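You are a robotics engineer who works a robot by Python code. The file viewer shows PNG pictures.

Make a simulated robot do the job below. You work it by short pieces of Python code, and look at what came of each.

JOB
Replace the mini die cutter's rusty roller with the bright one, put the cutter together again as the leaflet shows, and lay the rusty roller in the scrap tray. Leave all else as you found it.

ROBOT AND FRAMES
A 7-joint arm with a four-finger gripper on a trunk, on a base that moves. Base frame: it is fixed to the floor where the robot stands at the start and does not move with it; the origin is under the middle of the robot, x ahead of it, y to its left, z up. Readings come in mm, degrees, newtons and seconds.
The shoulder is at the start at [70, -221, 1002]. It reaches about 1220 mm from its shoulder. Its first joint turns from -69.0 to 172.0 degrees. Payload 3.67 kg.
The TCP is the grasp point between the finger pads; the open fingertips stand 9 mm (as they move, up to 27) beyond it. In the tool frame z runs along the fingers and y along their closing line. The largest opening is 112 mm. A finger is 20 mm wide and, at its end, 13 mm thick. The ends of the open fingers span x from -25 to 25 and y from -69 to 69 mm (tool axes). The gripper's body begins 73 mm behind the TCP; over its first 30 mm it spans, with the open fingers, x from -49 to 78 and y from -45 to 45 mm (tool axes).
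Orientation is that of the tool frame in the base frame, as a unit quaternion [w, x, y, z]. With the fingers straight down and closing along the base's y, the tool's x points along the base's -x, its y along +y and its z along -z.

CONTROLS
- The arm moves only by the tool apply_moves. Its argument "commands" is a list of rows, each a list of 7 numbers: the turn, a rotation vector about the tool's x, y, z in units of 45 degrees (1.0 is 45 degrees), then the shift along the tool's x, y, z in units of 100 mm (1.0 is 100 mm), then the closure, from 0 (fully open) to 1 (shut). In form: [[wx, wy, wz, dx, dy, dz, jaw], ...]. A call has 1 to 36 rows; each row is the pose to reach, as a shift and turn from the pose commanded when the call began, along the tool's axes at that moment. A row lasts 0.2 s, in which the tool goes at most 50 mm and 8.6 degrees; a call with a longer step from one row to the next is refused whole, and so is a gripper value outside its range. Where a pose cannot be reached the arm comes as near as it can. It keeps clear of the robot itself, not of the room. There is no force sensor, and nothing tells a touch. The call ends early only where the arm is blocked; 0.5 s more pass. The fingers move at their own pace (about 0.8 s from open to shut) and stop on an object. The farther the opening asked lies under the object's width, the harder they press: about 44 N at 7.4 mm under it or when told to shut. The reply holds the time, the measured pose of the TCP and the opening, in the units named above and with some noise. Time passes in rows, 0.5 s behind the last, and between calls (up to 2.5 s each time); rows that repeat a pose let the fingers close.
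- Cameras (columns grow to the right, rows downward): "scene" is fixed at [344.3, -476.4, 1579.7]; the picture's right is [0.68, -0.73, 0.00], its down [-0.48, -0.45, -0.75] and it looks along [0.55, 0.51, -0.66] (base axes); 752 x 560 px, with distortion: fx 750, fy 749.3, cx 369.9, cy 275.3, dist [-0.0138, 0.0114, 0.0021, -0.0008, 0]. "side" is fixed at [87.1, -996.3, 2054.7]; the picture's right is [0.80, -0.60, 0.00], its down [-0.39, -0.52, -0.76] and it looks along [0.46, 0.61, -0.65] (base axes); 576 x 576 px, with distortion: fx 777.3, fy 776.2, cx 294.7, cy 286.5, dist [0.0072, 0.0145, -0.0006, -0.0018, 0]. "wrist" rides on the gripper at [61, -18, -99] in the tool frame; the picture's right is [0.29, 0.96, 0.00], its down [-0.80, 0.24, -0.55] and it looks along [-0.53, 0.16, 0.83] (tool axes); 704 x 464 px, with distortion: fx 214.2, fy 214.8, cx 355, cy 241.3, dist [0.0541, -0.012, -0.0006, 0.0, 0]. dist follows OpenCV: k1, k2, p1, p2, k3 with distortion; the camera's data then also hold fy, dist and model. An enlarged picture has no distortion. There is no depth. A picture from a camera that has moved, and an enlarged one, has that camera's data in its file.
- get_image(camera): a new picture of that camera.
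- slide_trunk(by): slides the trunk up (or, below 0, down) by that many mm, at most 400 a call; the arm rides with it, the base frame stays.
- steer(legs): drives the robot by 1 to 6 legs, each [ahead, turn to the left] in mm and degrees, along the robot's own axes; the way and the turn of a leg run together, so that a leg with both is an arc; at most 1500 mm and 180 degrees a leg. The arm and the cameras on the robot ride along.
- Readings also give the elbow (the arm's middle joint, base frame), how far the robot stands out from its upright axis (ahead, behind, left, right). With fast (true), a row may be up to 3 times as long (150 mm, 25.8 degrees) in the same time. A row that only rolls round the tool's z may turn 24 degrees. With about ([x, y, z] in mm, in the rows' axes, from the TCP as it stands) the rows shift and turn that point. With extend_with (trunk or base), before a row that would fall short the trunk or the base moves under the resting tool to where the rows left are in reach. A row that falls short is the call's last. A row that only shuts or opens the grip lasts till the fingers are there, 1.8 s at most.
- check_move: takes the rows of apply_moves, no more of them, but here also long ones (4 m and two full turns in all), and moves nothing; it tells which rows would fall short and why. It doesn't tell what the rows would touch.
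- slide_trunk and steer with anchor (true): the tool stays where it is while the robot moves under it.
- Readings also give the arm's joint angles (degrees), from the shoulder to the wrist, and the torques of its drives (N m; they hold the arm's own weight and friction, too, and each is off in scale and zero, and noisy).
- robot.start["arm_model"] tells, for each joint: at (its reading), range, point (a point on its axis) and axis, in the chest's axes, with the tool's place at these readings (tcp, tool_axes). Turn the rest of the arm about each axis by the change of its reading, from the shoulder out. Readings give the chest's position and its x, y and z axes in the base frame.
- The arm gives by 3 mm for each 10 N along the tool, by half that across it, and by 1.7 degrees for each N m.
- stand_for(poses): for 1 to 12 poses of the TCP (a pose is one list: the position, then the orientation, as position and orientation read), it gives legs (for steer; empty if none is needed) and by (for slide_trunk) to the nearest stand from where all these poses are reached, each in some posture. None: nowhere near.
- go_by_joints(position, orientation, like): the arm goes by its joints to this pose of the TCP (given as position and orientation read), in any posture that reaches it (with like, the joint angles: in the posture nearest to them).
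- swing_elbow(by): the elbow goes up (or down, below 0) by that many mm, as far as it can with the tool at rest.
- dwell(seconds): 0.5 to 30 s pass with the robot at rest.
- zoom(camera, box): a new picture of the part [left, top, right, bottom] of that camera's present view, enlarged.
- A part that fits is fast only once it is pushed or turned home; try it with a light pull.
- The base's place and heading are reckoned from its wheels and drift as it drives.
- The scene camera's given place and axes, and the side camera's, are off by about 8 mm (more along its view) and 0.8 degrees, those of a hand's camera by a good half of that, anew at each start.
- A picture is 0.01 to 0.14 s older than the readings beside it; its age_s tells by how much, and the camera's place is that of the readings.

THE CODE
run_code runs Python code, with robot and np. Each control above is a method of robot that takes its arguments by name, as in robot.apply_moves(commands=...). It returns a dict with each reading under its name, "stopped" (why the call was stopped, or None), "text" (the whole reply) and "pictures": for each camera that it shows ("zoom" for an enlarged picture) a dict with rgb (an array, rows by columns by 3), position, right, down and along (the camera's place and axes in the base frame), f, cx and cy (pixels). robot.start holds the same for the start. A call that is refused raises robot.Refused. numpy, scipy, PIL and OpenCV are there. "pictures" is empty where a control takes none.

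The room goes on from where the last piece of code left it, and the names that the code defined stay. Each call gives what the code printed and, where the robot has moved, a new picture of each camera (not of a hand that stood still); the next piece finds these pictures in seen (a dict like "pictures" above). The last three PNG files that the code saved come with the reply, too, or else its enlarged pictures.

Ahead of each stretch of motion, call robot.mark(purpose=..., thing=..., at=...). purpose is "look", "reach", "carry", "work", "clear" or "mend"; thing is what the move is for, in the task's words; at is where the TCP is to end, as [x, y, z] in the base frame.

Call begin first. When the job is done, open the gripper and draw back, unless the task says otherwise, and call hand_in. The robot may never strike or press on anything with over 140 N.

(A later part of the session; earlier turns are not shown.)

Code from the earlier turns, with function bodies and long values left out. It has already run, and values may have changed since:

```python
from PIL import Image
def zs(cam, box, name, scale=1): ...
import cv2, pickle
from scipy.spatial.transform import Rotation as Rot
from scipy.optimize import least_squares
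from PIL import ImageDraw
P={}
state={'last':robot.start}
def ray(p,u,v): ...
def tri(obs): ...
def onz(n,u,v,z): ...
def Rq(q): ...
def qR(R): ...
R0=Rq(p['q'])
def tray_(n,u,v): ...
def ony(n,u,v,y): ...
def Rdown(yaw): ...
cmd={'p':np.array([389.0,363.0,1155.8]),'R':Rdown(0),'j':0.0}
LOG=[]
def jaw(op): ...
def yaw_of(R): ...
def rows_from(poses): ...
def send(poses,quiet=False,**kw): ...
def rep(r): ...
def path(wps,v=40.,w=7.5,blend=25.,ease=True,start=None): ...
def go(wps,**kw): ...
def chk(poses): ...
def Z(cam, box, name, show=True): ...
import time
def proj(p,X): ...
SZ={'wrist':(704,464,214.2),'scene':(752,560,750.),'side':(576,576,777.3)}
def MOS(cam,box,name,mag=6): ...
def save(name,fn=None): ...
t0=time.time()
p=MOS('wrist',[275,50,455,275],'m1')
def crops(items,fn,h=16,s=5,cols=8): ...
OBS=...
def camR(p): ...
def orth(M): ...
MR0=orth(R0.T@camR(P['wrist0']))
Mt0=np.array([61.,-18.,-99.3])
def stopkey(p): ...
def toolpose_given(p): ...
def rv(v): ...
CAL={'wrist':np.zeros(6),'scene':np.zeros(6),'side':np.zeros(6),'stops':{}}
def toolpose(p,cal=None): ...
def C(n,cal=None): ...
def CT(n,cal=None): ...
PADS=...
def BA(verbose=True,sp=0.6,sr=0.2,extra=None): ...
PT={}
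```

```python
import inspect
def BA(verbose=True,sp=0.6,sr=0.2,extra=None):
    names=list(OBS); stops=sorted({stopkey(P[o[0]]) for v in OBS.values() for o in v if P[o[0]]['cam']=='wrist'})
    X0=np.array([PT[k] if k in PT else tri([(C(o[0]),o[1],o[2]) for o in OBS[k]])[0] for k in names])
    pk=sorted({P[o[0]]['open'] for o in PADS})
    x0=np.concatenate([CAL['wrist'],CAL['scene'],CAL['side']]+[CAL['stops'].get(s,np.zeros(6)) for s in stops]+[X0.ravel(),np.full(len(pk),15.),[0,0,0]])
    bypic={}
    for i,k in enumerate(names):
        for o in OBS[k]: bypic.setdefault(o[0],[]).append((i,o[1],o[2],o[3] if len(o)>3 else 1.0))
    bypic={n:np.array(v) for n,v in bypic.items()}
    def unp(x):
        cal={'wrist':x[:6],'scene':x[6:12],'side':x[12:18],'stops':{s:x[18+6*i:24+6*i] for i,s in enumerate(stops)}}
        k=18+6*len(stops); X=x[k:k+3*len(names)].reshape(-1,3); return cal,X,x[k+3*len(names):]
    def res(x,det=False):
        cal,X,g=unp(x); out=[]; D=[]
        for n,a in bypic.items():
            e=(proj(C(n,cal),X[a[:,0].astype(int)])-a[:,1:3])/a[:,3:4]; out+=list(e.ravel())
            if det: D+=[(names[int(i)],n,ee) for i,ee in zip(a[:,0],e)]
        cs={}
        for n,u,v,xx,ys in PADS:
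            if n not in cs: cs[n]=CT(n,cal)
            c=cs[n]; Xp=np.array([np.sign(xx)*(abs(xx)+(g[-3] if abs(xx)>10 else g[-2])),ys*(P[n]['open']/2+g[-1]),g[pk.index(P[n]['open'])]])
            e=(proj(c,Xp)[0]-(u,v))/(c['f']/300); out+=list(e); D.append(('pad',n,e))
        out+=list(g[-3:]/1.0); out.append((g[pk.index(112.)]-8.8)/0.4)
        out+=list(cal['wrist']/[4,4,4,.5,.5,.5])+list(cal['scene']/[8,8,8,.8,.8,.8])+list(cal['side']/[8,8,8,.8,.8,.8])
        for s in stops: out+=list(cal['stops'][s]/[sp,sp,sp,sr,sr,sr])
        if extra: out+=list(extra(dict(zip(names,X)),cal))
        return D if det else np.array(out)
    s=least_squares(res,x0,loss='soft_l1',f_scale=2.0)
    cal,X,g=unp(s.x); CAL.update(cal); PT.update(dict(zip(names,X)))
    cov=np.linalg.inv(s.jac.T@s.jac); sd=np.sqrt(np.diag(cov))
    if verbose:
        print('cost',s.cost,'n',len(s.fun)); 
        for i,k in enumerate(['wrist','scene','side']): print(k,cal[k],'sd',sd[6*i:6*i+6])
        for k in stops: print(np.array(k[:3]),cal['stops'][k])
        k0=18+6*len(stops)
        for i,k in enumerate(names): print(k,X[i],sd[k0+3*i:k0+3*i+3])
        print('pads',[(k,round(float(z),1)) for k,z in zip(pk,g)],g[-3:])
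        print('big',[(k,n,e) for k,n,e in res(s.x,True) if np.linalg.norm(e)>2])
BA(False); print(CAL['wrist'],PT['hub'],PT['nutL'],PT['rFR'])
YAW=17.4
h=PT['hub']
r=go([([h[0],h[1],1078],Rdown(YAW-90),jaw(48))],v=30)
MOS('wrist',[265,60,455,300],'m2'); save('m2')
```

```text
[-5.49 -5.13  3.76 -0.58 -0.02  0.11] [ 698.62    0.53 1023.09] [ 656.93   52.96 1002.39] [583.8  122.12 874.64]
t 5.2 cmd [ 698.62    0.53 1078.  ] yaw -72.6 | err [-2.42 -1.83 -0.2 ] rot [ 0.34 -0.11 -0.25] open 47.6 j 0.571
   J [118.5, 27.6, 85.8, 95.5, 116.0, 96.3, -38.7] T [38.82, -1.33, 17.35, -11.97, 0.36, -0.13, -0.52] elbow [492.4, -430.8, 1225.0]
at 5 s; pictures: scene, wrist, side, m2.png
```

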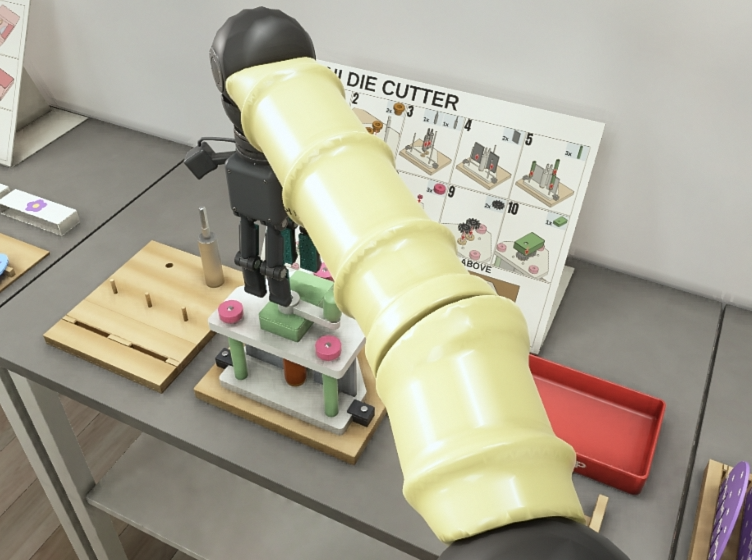

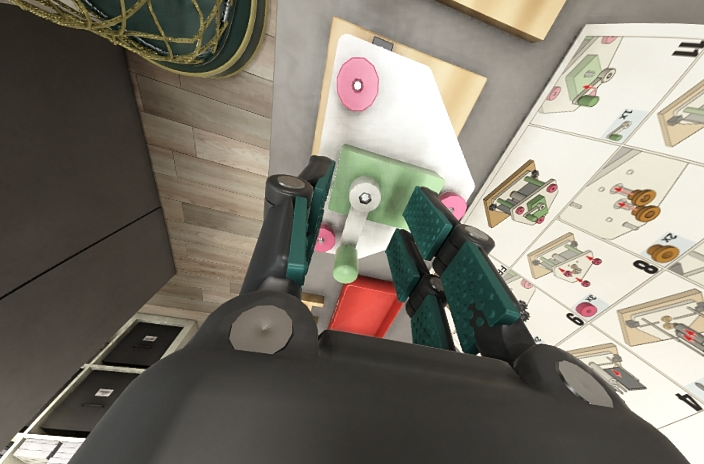

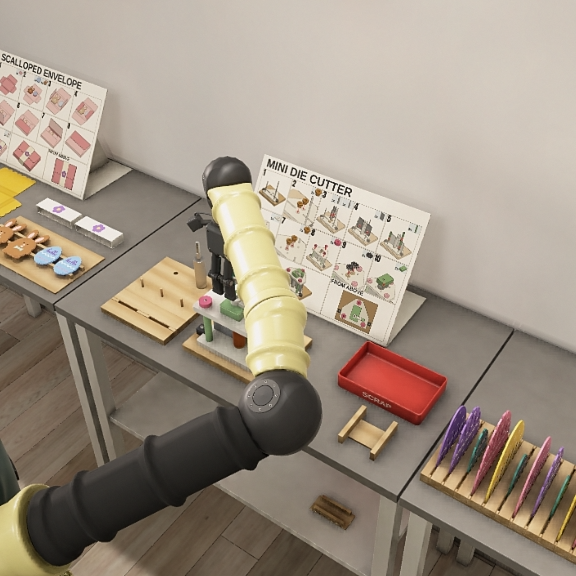

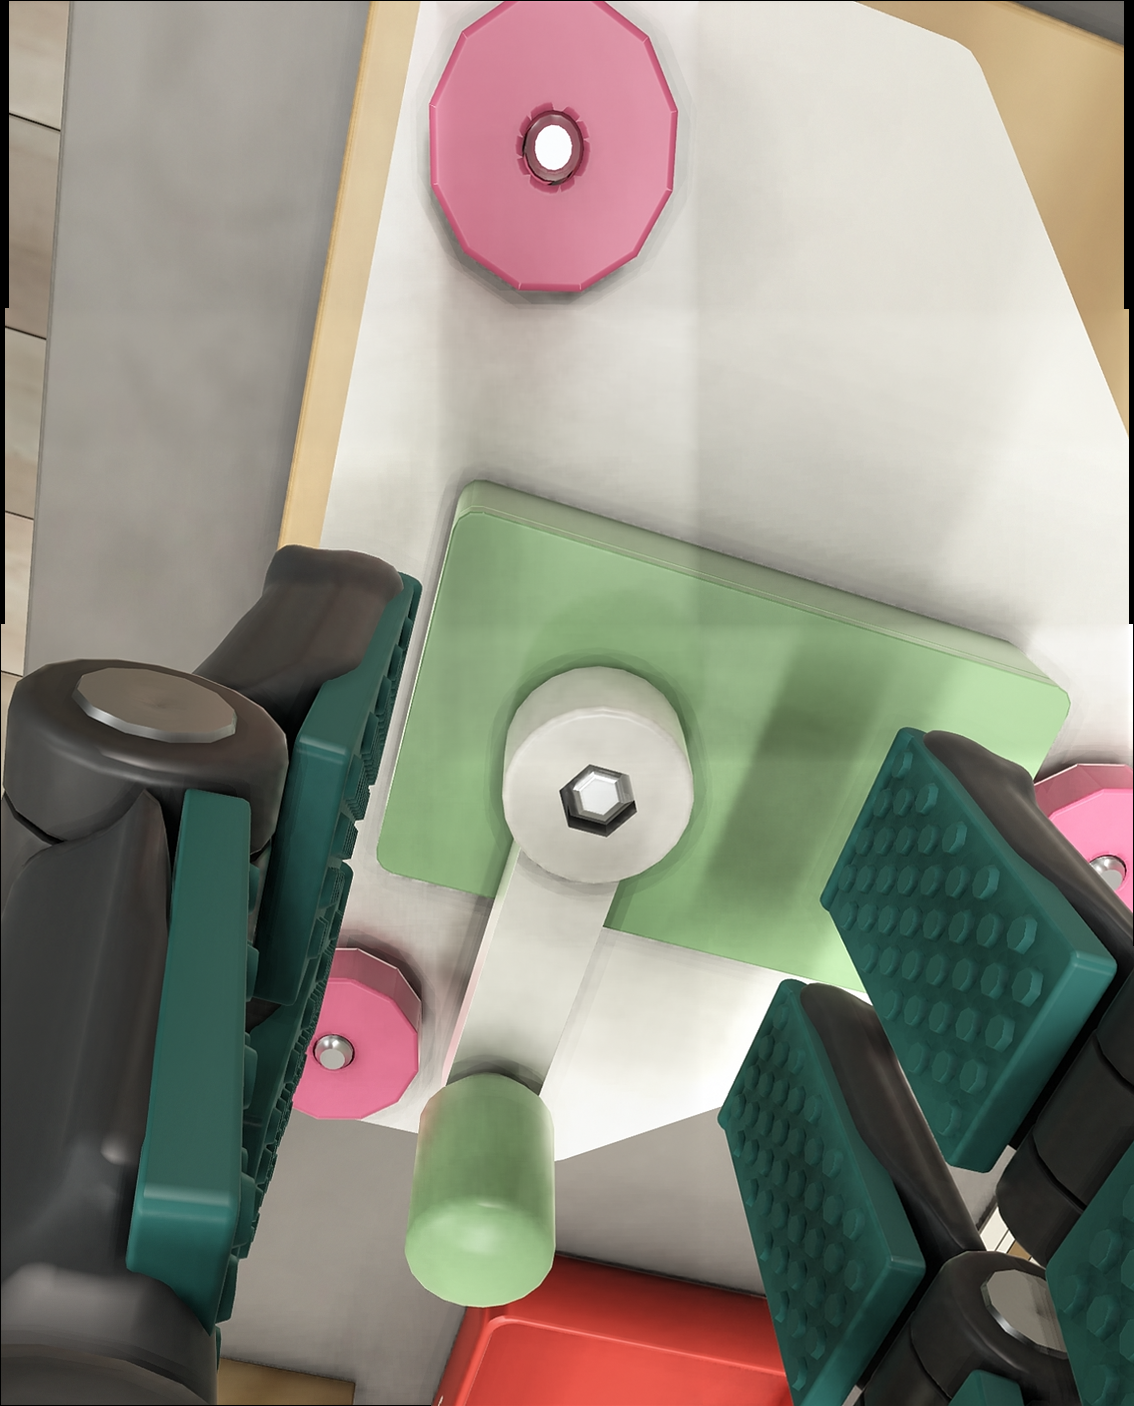

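```python
Z('scene',[225,235,350,328],'s6')
OBS['nutL'].append(('m2',553,147.5));OBS['nutR'].append(('m2',332.5,1058.5));OBS['nutB'].append(('m2',1109,877,2));OBS['hub'].append(('m2',597.5,800.5))
PADS+=[('m2',421,580,25,-1),('m2',352,866,-5,-1),('m2',901,728,25,1),('m2',821,902,5,1),('m2',780,980,-5,1),('m2',718,1118,-25,1)]
BA()
AM=robot.start['arm_model']
def FK(r):
    J=r['joint angles']; p=np.array(AM['tcp'],float); R=np.array(AM['tool_axes'],float).T
    for i in range(6,-1,-1):
        a=np.array(AM['axis'][i]); a=a/np.linalg.norm(a); Q=rv(a*(J[i]-AM['at'][i])); o=np.array(AM['point'][i]); p=o+Q@(p-o); R=Q@R
    Rc=np.array(r['chest axes']).T
    return np.array(r['chest position'])+Rc@p, Rc@R
for n,L in zip(['w5','m1','m2'],LOG):
    t,R=toolpose_given(P[n]); t2,R2=toolpose(P[n]); f,Rf=FK(L['r'])
    print(n,'cam',t-L['cp'],Rot.from_matrix(R@L['cR'].T).as_rotvec(degrees=True),'ba',t2-L['cp'],'read',np.array(L['r']['position'])-L['cp'],'fk',f-L['cp'],Rot.from_matrix(Rf@L['cR'].T).as_rotvec(degrees=True))
```

```text
cost 21.80877970823508 n 224
wrist [-5.06 -5.47  3.11 -0.65 -0.05  0.06] sd [0.51 0.5  0.84 0.17 0.15 0.1 ]
scene [-9.26  1.54 -2.91 -0.03 -0.05  1.16] sd [2.56 2.44 2.61 0.17 0.2  0.14]
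side [-0.62  3.94 -3.69 -0.34  0.42 -0.44] sd [5.63 5.49 5.61 0.19 0.24 0.21]
[ 327.6  345.9 1255.7] [-0.07 -0.02 -0.1   0.01  0.03  0.07]
[ 516.8  198.6 1249.7] [0.05 0.21 0.19 0.15 0.06 0.11]
[ 648.9   81.3 1224.1] [ 0.43 -0.03 -0.13 -0.07 -0.05  0.01]
[ 660.3   53.9 1177. ] [-0.36 -0.19  0.08 -0.03  0.   -0.1 ]
nutL [ 657.06   53.38 1003.04] [0.64 0.55 1.17]
nutR [ 694.54  -64.6  1002.91] [0.71 0.79 1.2 ]
nutB [ 774.74   25.95 1002.82] [0.85 0.69 1.25]
hub [ 698.75    0.98 1023.77] [0.67 0.64 1.17]
clL [661.78  90.62 896.67] [0.87 0.72 1.41]
bFL [609.38  87.69 875.99] [0.9  0.75 1.56]
bBL [772.58 139.7  876.12] [1.5  1.   3.03]
bFR [ 674.84 -120.24  876.65] [1.   1.02 1.54]
rFL [526.29 303.16 875.27] [1.03 0.75 1.62]
rFR [583.94 122.49 875.34] [0.96 0.96 1.64]
rBL [736.01 369.42 875.92] [1.49 0.96 1.81]
rBR [793.56 189.34 875.67] [1.33 1.1  1.85]
peg1 [635.96 306.53 899.13] [1.12 0.74 1.55]
peg2 [654.15 249.54 899.18] [1.05 0.7  1.46]
peg3 [672.45 192.56 898.67] [0.98 0.88 1.61]
hole [720.92 302.14 875.82] [1.31 0.83 1.66]
rtip [ 744.97  225.86 1004.87] [1.02 0.93 1.49]
lBL [821.97 222.9  866.98] [1.48 1.28 1.98]
pads [(47.6, 25.7), (79.0, 21.0), (89.8, 17.8), (112.0, 8.8)] [ 0.   -0.11  0.2 ]
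big []
w5 cam [-0.21 -0.04  0.39] [ 0.38 -0.04  0.15] ba [-0.16  0.17  0.57] read [ 1.6 -0.8 -1.2] fk [ 0.13 -0.48 -0.21] [ 0.31 -0.02  0.11]
m1 cam [-1.54  1.38 -0.41] [ 0.27 -0.    0.03] ba [-1.11  1.36 -0.54] read [ 0.2 -0.2  1.1] fk [-1.2   0.57 -0.55] [ 0.18 -0.01 -0.  ]
m2 cam [-2.84  1.   -0.52] [ 0.31 -0.1  -0.12] ba [-3.19  0.81 -0.44] read [-2.42 -1.83 -0.2 ] fk [-2.92  0.17 -0.76] [ 0.29 -0.14 -0.2 ]
at 5 s; pictures: s6.png
```

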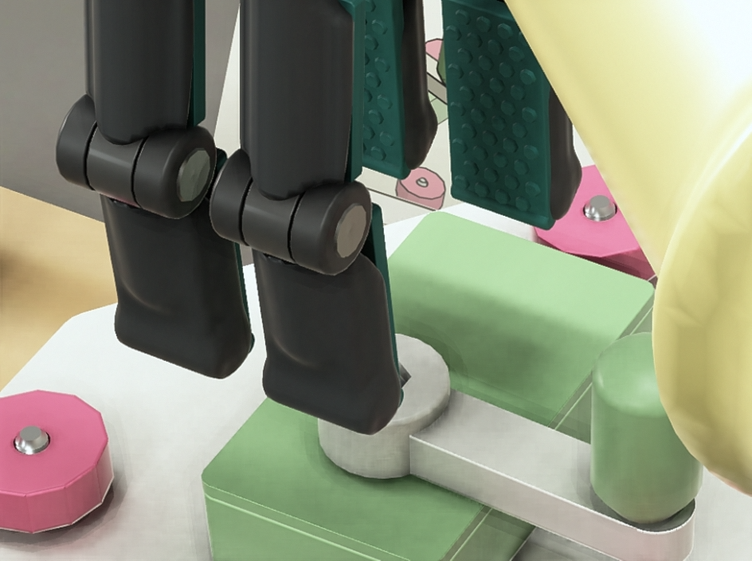

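```python
BA(sp=0.1,sr=0.02)
def T2(*obs):
    X,e=tri([(C(n),u,v) for n,u,v in obs]); return X
O=PT['hub'].copy(); d=PT['nutL']-PT['nutR']; YAW=np.degrees(np.arctan2(-d[0],d[1])); print('YAW',YAW)
RC=rv([0,0,YAW])
def toC(X): return RC.T@(np.array(X)-[O[0],O[1],0])
def frC(u,v,z): return RC@np.array([u,v,z])+[O[0],O[1],0]
for k in PT: print(k,toC(PT[k]))
print('cover FL top',toC(T2(('s1',252,259),('m1',314,668),('m2',461,513))))
print('cover FR top',toC(T2(('s1',418,321),('m1',203,917),('m2',374,872))))
print('cover BL top',toC(T2(('s1',420,63),('m1',739,878),('m2',1073,694))))
print('cover BR top',toC(T2(('s1',579,117),('m1',601,1087))))
print('plate L2',toC(T2(('s1',157,141),('m1',721,414),('m2',972,48))))
print('plate R2',toC(T2(('s1',714,337),('m1',311,1174))))
print('plate B2',toC(T2(('s1',638,88),('m1',757,1094))))
print('plate FL',toC(T2(('s1',30,279),('m1',375,212))))
```

```text
cost 33.81338960173829 n 224
wrist [-5.01 -5.76  3.68 -0.83 -0.2   0.06] sd [0.43 0.31 0.77 0.08 0.08 0.06]
scene [-10.87   0.86  -6.62   0.1   -0.29   1.15] sd [2.04 1.87 1.99 0.11 0.14 0.1 ]
side [-1.96  3.08 -8.07 -0.25  0.27 -0.42] sd [5.4  5.06 5.46 0.18 0.22 0.2 ]
[ 327.6  345.9 1255.7] [ 0.   -0.03  0.01 -0.01 -0.   -0.  ]
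[ 516.8  198.6 1249.7] [-0.03  0.06  0.    0.01  0.01  0.  ]
[ 648.9   81.3 1224.1] [ 0.27 -0.01 -0.01 -0.   -0.02 -0.  ]
[ 660.3   53.9 1177. ] [-0.17 -0.02 -0.01 -0.    0.01 -0.  ]
nutL [ 657.49   53.25 1002.72] [0.36 0.3  0.98]
nutR [ 695.01  -64.65 1002.59] [0.35 0.47 1.  ]
nutB [ 775.07   25.89 1002.91] [0.55 0.42 1.03]
hub [ 699.11    0.92 1023.5 ] [0.38 0.37 0.98]
clL [662.51  90.5  896.89] [0.49 0.37 1.17]
bFL [610.25  87.61 876.1 ] [0.47 0.36 1.3 ]
bBL [772.58 139.21 878.35] [1.17 0.64 2.71]
bFR [ 675.7  -119.84  876.13] [0.57 0.62 1.25]
rFL [527.78 303.57 874.59] [0.72 0.51 1.21]
rFR [584.96 122.26 875.47] [0.65 0.67 1.43]
rBL [737.27 369.69 876.54] [1.08 0.71 1.32]
rBR [793.97 188.78 877.06] [0.95 0.76 1.57]
peg1 [637.21 306.66 899.13] [0.82 0.51 1.18]
peg2 [655.3  249.66 899.2 ] [0.75 0.47 1.13]
peg3 [673.14 192.11 899.39] [0.65 0.61 1.36]
hole [722.11 302.22 876.3 ] [0.94 0.6  1.25]
rtip [ 745.11  225.21 1005.62] [0.76 0.7  1.26]
lBL [822.31 222.16 868.68] [1.07 0.9  1.69]
pads [(47.6, 25.4), (79.0, 20.8), (89.8, 17.7), (112.0, 8.7)] [-0.07 -0.14  0.03]
big []
YAW 17.650650837565482
nutL [ -23.79   62.48 1002.72]
nutR [ -23.79  -61.24 1002.59]
nutB [  79.95    0.76 1002.91]
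hub [   0.     0.  1023.5]
clL [ -7.72  96.46 896.89]
bFL [-58.39 109.56 876.1 ]
bBL [111.94 109.5  878.35]
bFR [ -58.92 -107.97  876.13]
rFL [-71.5  340.35 874.59]
rFR [-71.99 150.24 875.47]
rBL [148.18 339.84 876.54]
rBR [147.36 150.25 877.06]
peg1 [ 33.72 310.12 899.13]
peg2 [ 33.67 250.31 899.2 ]
peg3 [ 33.23 190.06 899.39]
hole [113.28 280.14 876.3 ]
rtip [ 111.84  199.78 1005.62]
lBL [184.48 173.47 868.68]
cover FL top [ -23.79   24.59 1006.59]
cover FR top [ -24.34  -24.66 1007.48]
cover BL top [  58.79   25.03 1007.65]
cover BR top [  58.61  -24.08 1008.19]
plate L2 [ 19.88  85.41 986.96]
plate R2 [ 19.87 -83.57 988.1 ]
plate B2 [ 97.92 -21.03 987.13]
plate FL [-40.45  84.21 987.83]
at 5 s; pictures: none, as the robot has not moved
```

```python
BA(False,sp=0.35,sr=0.08); O=PT['hub'].copy(); print(O,CAL['wrist'])
YAW=17.6; RC=rv([0,0,YAW])
bias=np.zeros(3); rbias=np.zeros(3)
def where(upd=False,pr=True):
    global bias,rbias
    p=dict(robot.get_image(camera='wrist')['pictures']['wrist']); p['cam']='wrist'
    t,R=toolpose_given(p); e=t-cmd['p']; er=Rot.from_matrix(R@cmd['R'].T).as_rotvec(degrees=True)
    if upd: bias=e.copy(); rbias=er.copy()
    if pr: print('   tool C',toC(t),'yawC %.2f'%((yaw_of(R)-YAW+180)%360-180),'tilt',np.degrees(RC.T@R[:,2])[:2],'| dev',e,er)
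    return t,R
def W(u,v,z,yaw=None,op=None,R=None):
    """waypoint in the cutter frame, bias-compensated"""
    if R is None and yaw is not None: R=Rdown(YAW+yaw)
    return (frC(u,v,z)-bias, None if R is None else rv(-rbias)@R, None if op is None else jaw(op))
def grip(op,n=1):
    return [(cmd['p'].copy(),cmd['R'],jaw(op))]*n
where(True)
robot.mark(purpose='reach',thing='crank',at=list(frC(0,0,1037.5)))
pl=path([W(0,0,1037.5,-90,36)],v=20)
pl+=[(pl[-1][0],pl[-1][1],jaw(13))]
r=send(pl); where()
Z('wrist',[290,150,430,280],'w8');Z('scene',[225,245,350,338],'s7')
```

```text
[ 698.86    1.04 1023.76] [-5.1  -5.7   3.3  -0.75 -0.08  0.02]
   tool C [  -2.78    1.4  1077.48] yawC -90.32 tilt [0.19 0.26] | dev [-2.84  1.   -0.52] [ 0.31 -0.1  -0.12]
t 6.8 cmd [ 701.7     0.04 1038.02] yaw -72.3 | err [-1.3  -0.44 -1.52] rot [-0.27 -0.11 -0.06] open 21.8 j 0.884
   J [116.6, 27.9, 84.1, 97.2, 114.0, 94.2, -38.7] T [38.47, -0.09, 18.05, -11.22, 0.28, -0.29, -0.47] elbow [499.3, -432.3, 1212.4]
   tool C [   1.46   -1.14 1038.49] yawC -89.93 tilt [-0.04 -0.56] | dev [-1.1   0.36  0.47] [-0.24 -0.24 -0.05]
at 7 s; pictures: scene, wrist, side, w8.png, s7.png
```

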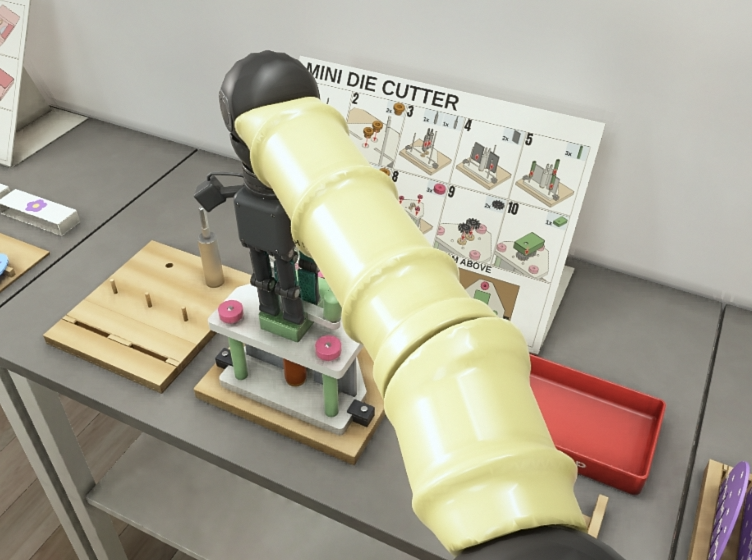

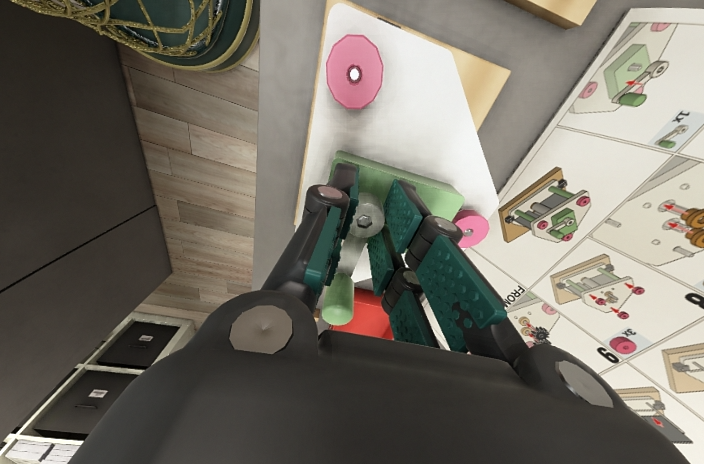

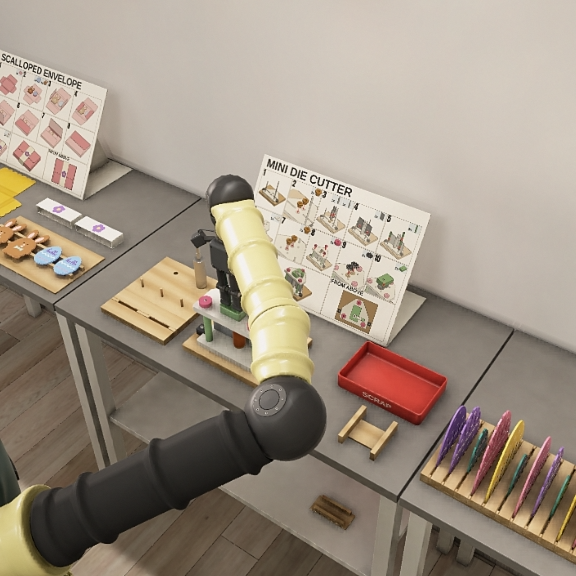

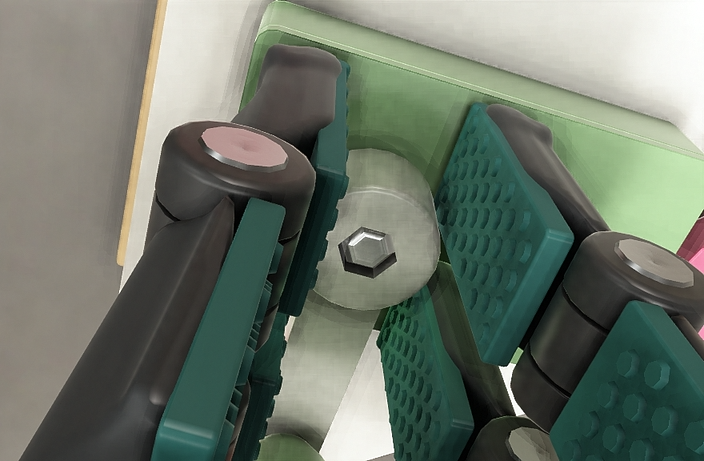

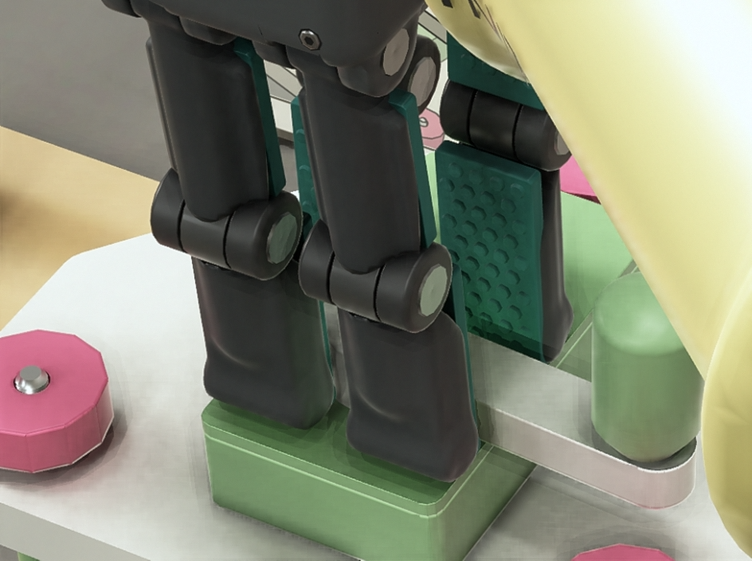

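```python
def onzC(n,u,v,z): return toC(onz(C(n),u,v,z))
def onzT(n,u,v,z):
    o,d=ray(CT(n),u,v); return o+d*(z-o[2])/d[2]
print(onzC('w8',367,251,1023.76), onzT('w8',367,251,1038.49-1023.76))
G={'crank':dict(cp=cmd['p'].copy(),cR=cmd['R'].copy(),tool=where(pr=False))}
robot.mark(purpose='work',thing='crank',at=list(cmd['p']+[0,0,30]))
r=go([(cmd['p']+[0,0,30],None,None)],v=10); where()
Z('wrist',[290,150,430,280],'w9');Z('scene',[225,245,350,338],'s8')
```

```text
[   1.31   -1.43 1023.76] [-0.14 -0.14 14.73]
t 7.9 cmd [ 701.7     0.04 1068.02] yaw -72.3 | err [-1.6  -0.54 -0.12] rot [-0.27 -0.11 -0.06] open 21.8 j 0.884
   J [118.2, 27.4, 84.9, 95.4, 115.6, 96.1, -39.5] T [37.71, -0.68, 17.45, -11.62, 0.32, -0.19, -0.55] elbow [492.2, -425.6, 1226.9]
   tool C [   0.12   -1.27 1068.34] yawC -89.93 tilt [-0.25 -0.39] | dev [-2.34 -0.17  0.32] [-0.14  0.02 -0.05]
at 8 s; pictures: scene, wrist, side, w9.png, s8.png
```

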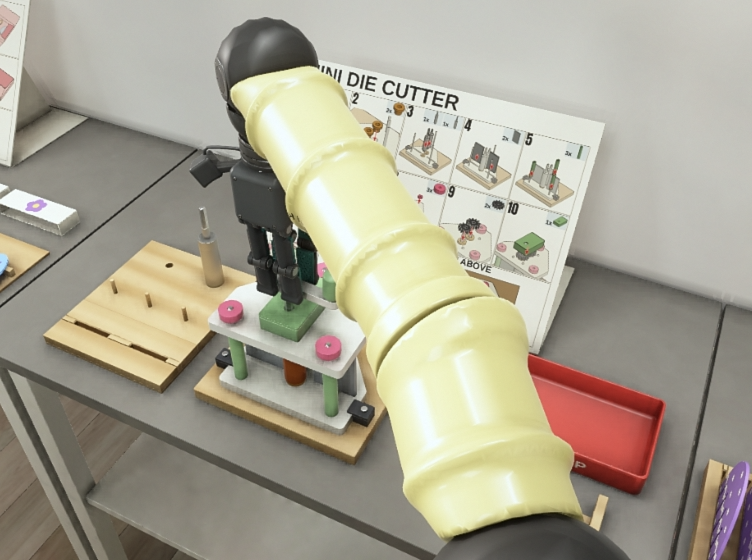

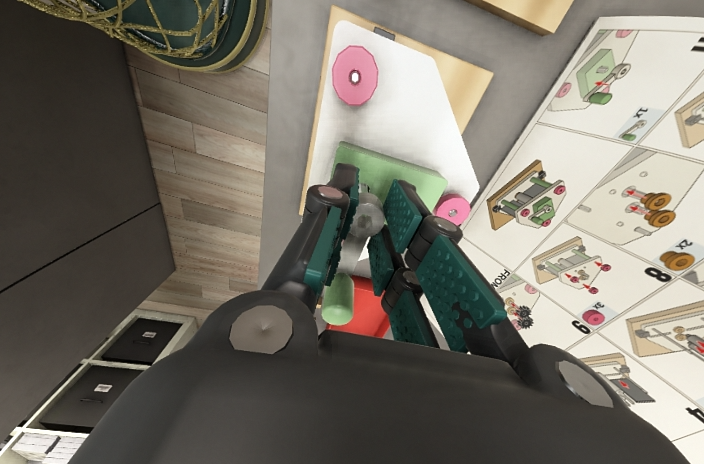

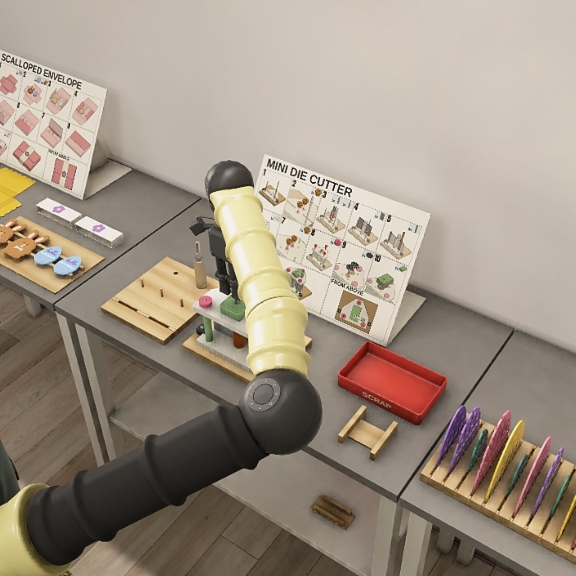

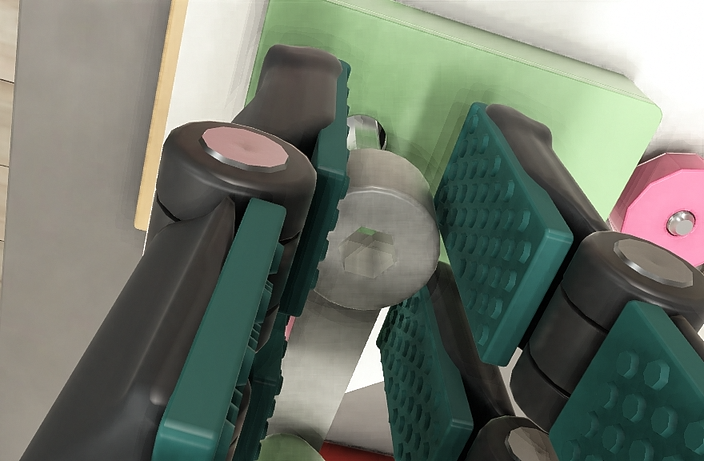

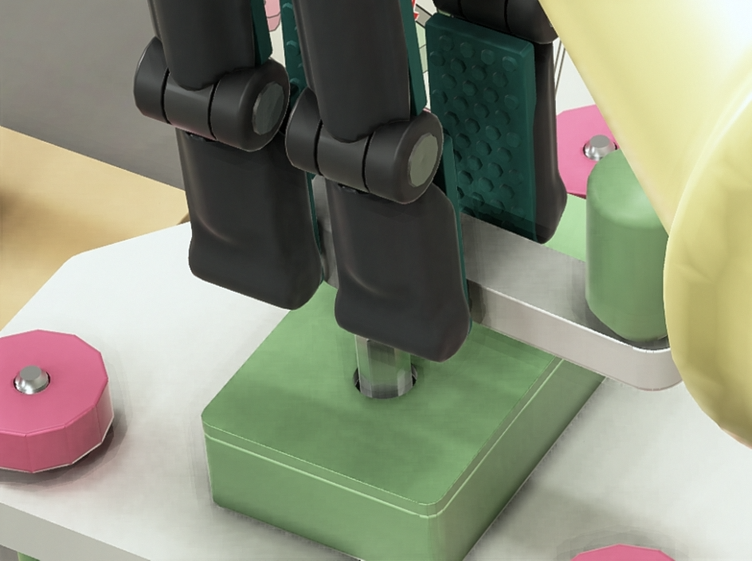

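```python
MOS('wrist',[310,0,520,260],'m3')
c=C('m3')
it=[(k,'m3')+tuple(proj(c,PT[k])[0]) for k in ['nutL','nutB','bFL','bBL']]
crops(it,'a.png',h=40,s=4,cols=4)
print(it)
f,Rf=FK(state['last']); print(toC(f),np.degrees(RC.T@Rf[:,2]), yaw_of(Rf)-YAW)
f,Rf=FK(LOG[-2]['r']); print(toC(f),np.degrees(RC.T@Rf[:,2]), yaw_of(Rf)-YAW)
```

```text
[('nutL', 'm3', np.float64(277.7316107899922), np.float64(426.2882865918938)), ('nutB', 'm3', np.float64(861.423282155137), np.float64(1220.1991893440688)), ('bFL', 'm3', np.float64(145.9198162107583), np.float64(34.62524449897842)), ('bBL', 'm3', np.float64(1075.091425193908), np.float64(421.4123614790391))]
[   0.35   -1.87 1066.66] [ -0.25  -0.37 -57.29] -89.95076819717829
[   0.77   -2.02 1037.16] [ -0.18  -0.36 -57.29] -90.02204521993613
at 8 s; pictures: a.png
```

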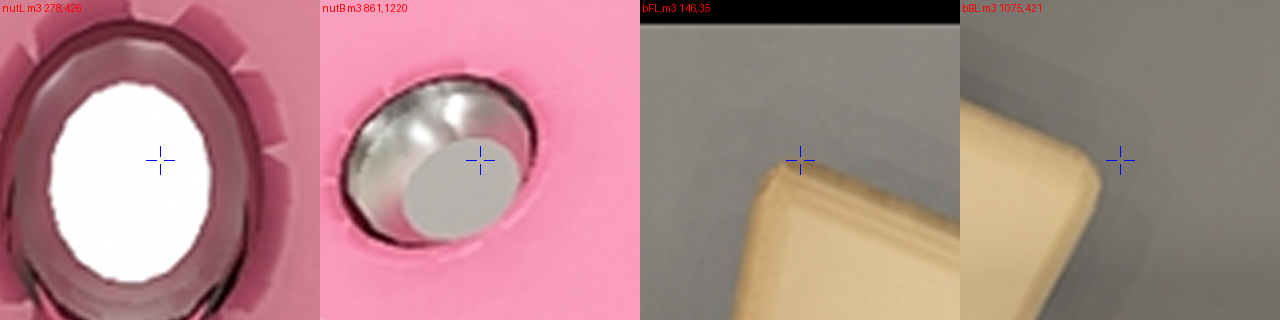

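```python
OBS['nutL'].append(('m3',270.2,432));OBS['nutB'].append(('m3',856.8,1227.2));OBS['bFL'].append(('m3',139.5,35.5,1.5));OBS['bBL'].append(('m3',1072,426.5,1.5))
BA(False,sp=0.6,sr=0.15); O=PT['hub'].copy(); print(O,CAL['wrist'])
for n,L in [('w5',0),('m1',1),('m2',2),('m3',4)]:
    L=LOG[L]; t2,R2=toolpose(P[n]); print(n,'true-cmd',t2-L['cp'],Rot.from_matrix(R2@L['cR'].T).as_rotvec(degrees=True),CAL['stops'][stopkey(P[n])])
def vert(n,u,v,X):
    o,d=ray(C(n),u,v); t=((X[:2]-o[:2])@d[:2])/(d[:2]@d[:2]); return (o+t*d)[2]
print('table z',vert('s2',530,534,PT['bFR']),vert('s4',433,556,PT['rFR']),vert('s4',41,387,PT['rFL']))
print('hub bottom', vert('s6',385,478,frC(-10.5,-5.5,0)))
for nm,n,uv,z in [('tray FL','scene0',(480,432),861),('tray FR','scene0',(642,493),861),('tray BR rim','scene0',(665,401),891),('tray BL rim','scene0',(513,350),891),
  ('rest L front','scene0',(508,546),861),('rest L back','scene0',(537,469),885),('rest R back','scene0',(603,494),885),
  ('leaflet BR','scene0',(541,353),861),('table edge1','scene0',(112,407),861),('table edge2','scene0',(440,556),861),('table R','scene0',(690,480),861)]:
    print(nm,onzC(n,*uv,z))
Z('side',[325,335,455,465],'d3')
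```

```text
[ 698.59    0.77 1024.22] [-4.93 -5.51  3.07 -0.66 -0.09  0.06]
w5 true-cmd [-0.23  0.22  0.62] [0.49 0.02 0.22] [-0.02  0.25  0.24  0.11  0.06  0.06]
m1 true-cmd [-1.18  1.1  -0.23] [ 0.23 -0.02  0.01] [ 0.37 -0.29  0.18 -0.05 -0.02 -0.02]
m2 true-cmd [-3.3   0.56 -0.2 ] [ 0.28 -0.1  -0.22] [-0.47 -0.44  0.32 -0.03  0.01 -0.1 ]
m3 true-cmd [-2.16  0.37 -0.33] [-0.16 -0.02 -0.01] [ 0.18  0.54 -0.66 -0.02 -0.04  0.04]
table z 860.011994031666 860.1811779190374 859.1890734632995
hub bottom 1009.9922906241416
tray FL [  47.25 -218.67  861.  ]
tray FR [  49.72 -404.99  861.  ]
tray BR rim [ 163.17 -401.61  891.  ]
tray BL rim [ 160.94 -217.06  891.  ]
rest L front [ -74.79 -294.37  861.  ]
rest L back [  10.69 -295.08  885.  ]
rest R back [  12.   -366.39  885.  ]
leaflet BR [ 200.65 -245.68  861.  ]
table edge1 [-116.57  190.52  861.  ]
table edge2 [-116.07 -236.16  861.  ]
table R [  90.17 -449.3   861.  ]
at 8 s; pictures: d3.png
```

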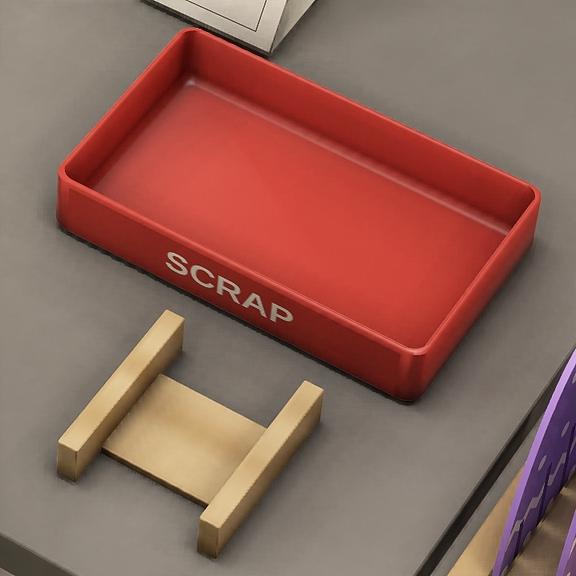

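```python
bias=np.array([-2.0,0.4,0.]); rbias=np.zeros(3)
pl=path([W(40,-90,1072,-50),W(95,-163,1040,-10),W(100,-163,950,0),W(100,-163,900,0)],v=40,blend=40)
pl+=path([W(100,-163,888.3,0)],v=8,start=pl[-1],ease=False)
print(len(pl),chk(pl))
robot.mark(purpose='carry',thing='crank',at=list(frC(100,-163,888.3)))
r=send(pl); where()
Z('wrist',[290,150,430,280],'w10')
```

```text
18 every row is in reach
t 11.9 cmd [ 845.2  -124.76  888.3 ] yaw 17.6 | err [-0.3  -0.54  1.2 ] rot [ 0.09 -0.57  0.12] open 21.8 j 0.884
   J [101.7, 33.4, 84.2, 85.1, 99.3, 91.1, -146.3] T [41.3, -0.52, 16.99, -6.62, 0.43, 0.05, -0.43] elbow [517.6, -475.4, 1093.8]
   tool C [ 101.04 -163.94  889.62] yawC 0.14 tilt [0.47 0.05] | dev [-0.73 -0.18  1.32] [ 0.19 -0.43  0.14]
at 12 s; pictures: scene, wrist, side, w10.png
```

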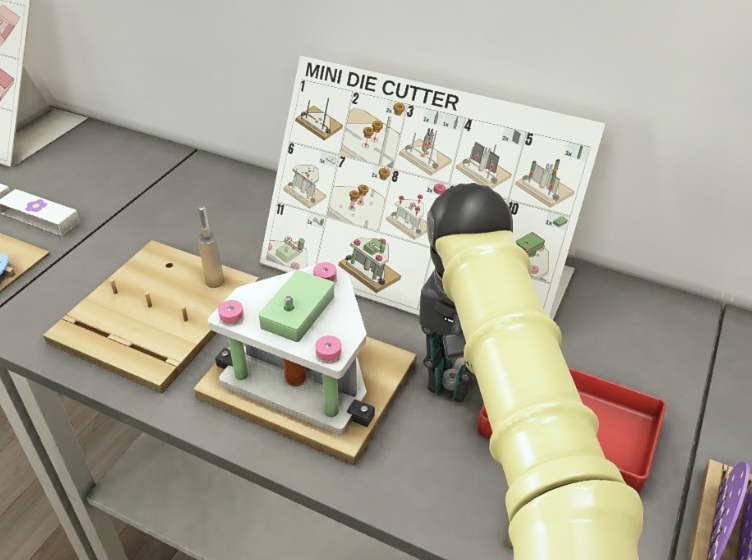

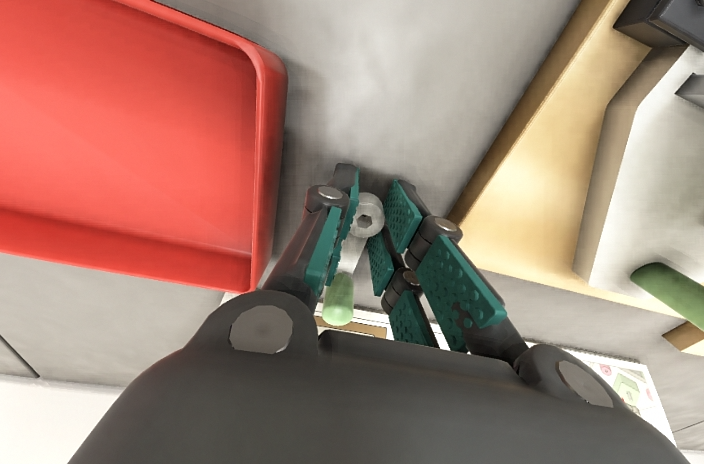

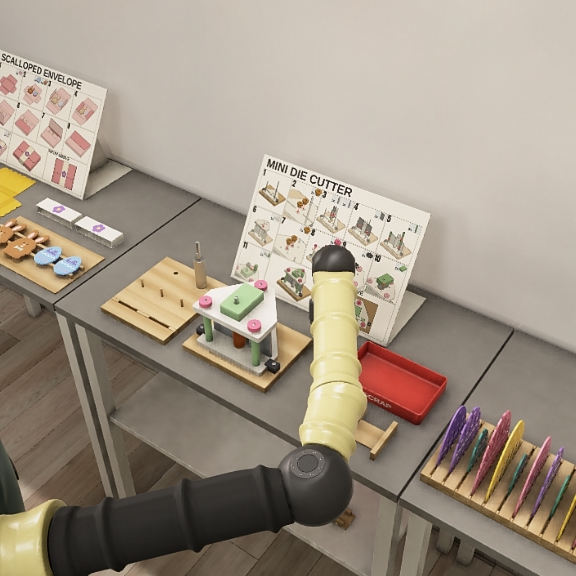

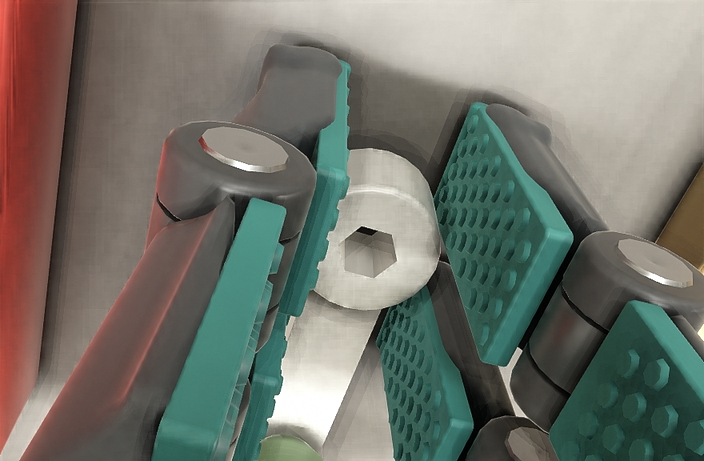

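```python
MOS('scene',[205,255,370,385],'s9'); save('s9')
G['crank'].update(park=(cmd['p'].copy(),cmd['R'].copy()))
robot.mark(purpose='clear',thing='crank',at=list(frC(100,-163,950)))
pl=grip(34)
pl+=path([(cmd['p']+[0,0,70],None,jaw(38)),W(85,-150,1075,0,50),W(17,0,1075,0,66),W(17,0,1062,0,66)],start=pl[-1],blend=45)
send(pl[:3],quiet=True) if False else None
robot.mark(purpose='reach',thing='gear cover',at=list(frC(17,0,1018.5)))
r=send(pl); where()
MOS('wrist',[270,60,470,280],'m4'); save('m4')
```

```text
t 15.0 cmd [ 716.79    5.51 1062.  ] yaw 17.6 | err [-0.59 -0.41  1.9 ] rot [ 0.24 -0.08  0.01] open 64.9 j 0.411
   J [114.0, 26.6, 89.7, 93.3, 112.1, 98.8, -129.1] T [38.93, 0.34, 17.75, -10.67, 0.31, -0.16, -0.55] elbow [511.1, -421.6, 1193.8]
   tool C [  16.39   -0.58 1063.52] yawC 0.02 tilt [0.13 0.24] | dev [-2.4  -0.34  1.52] [ 0.27 -0.06  0.02]
at 15 s; pictures: scene, wrist, side, s9.png, m4.png
```

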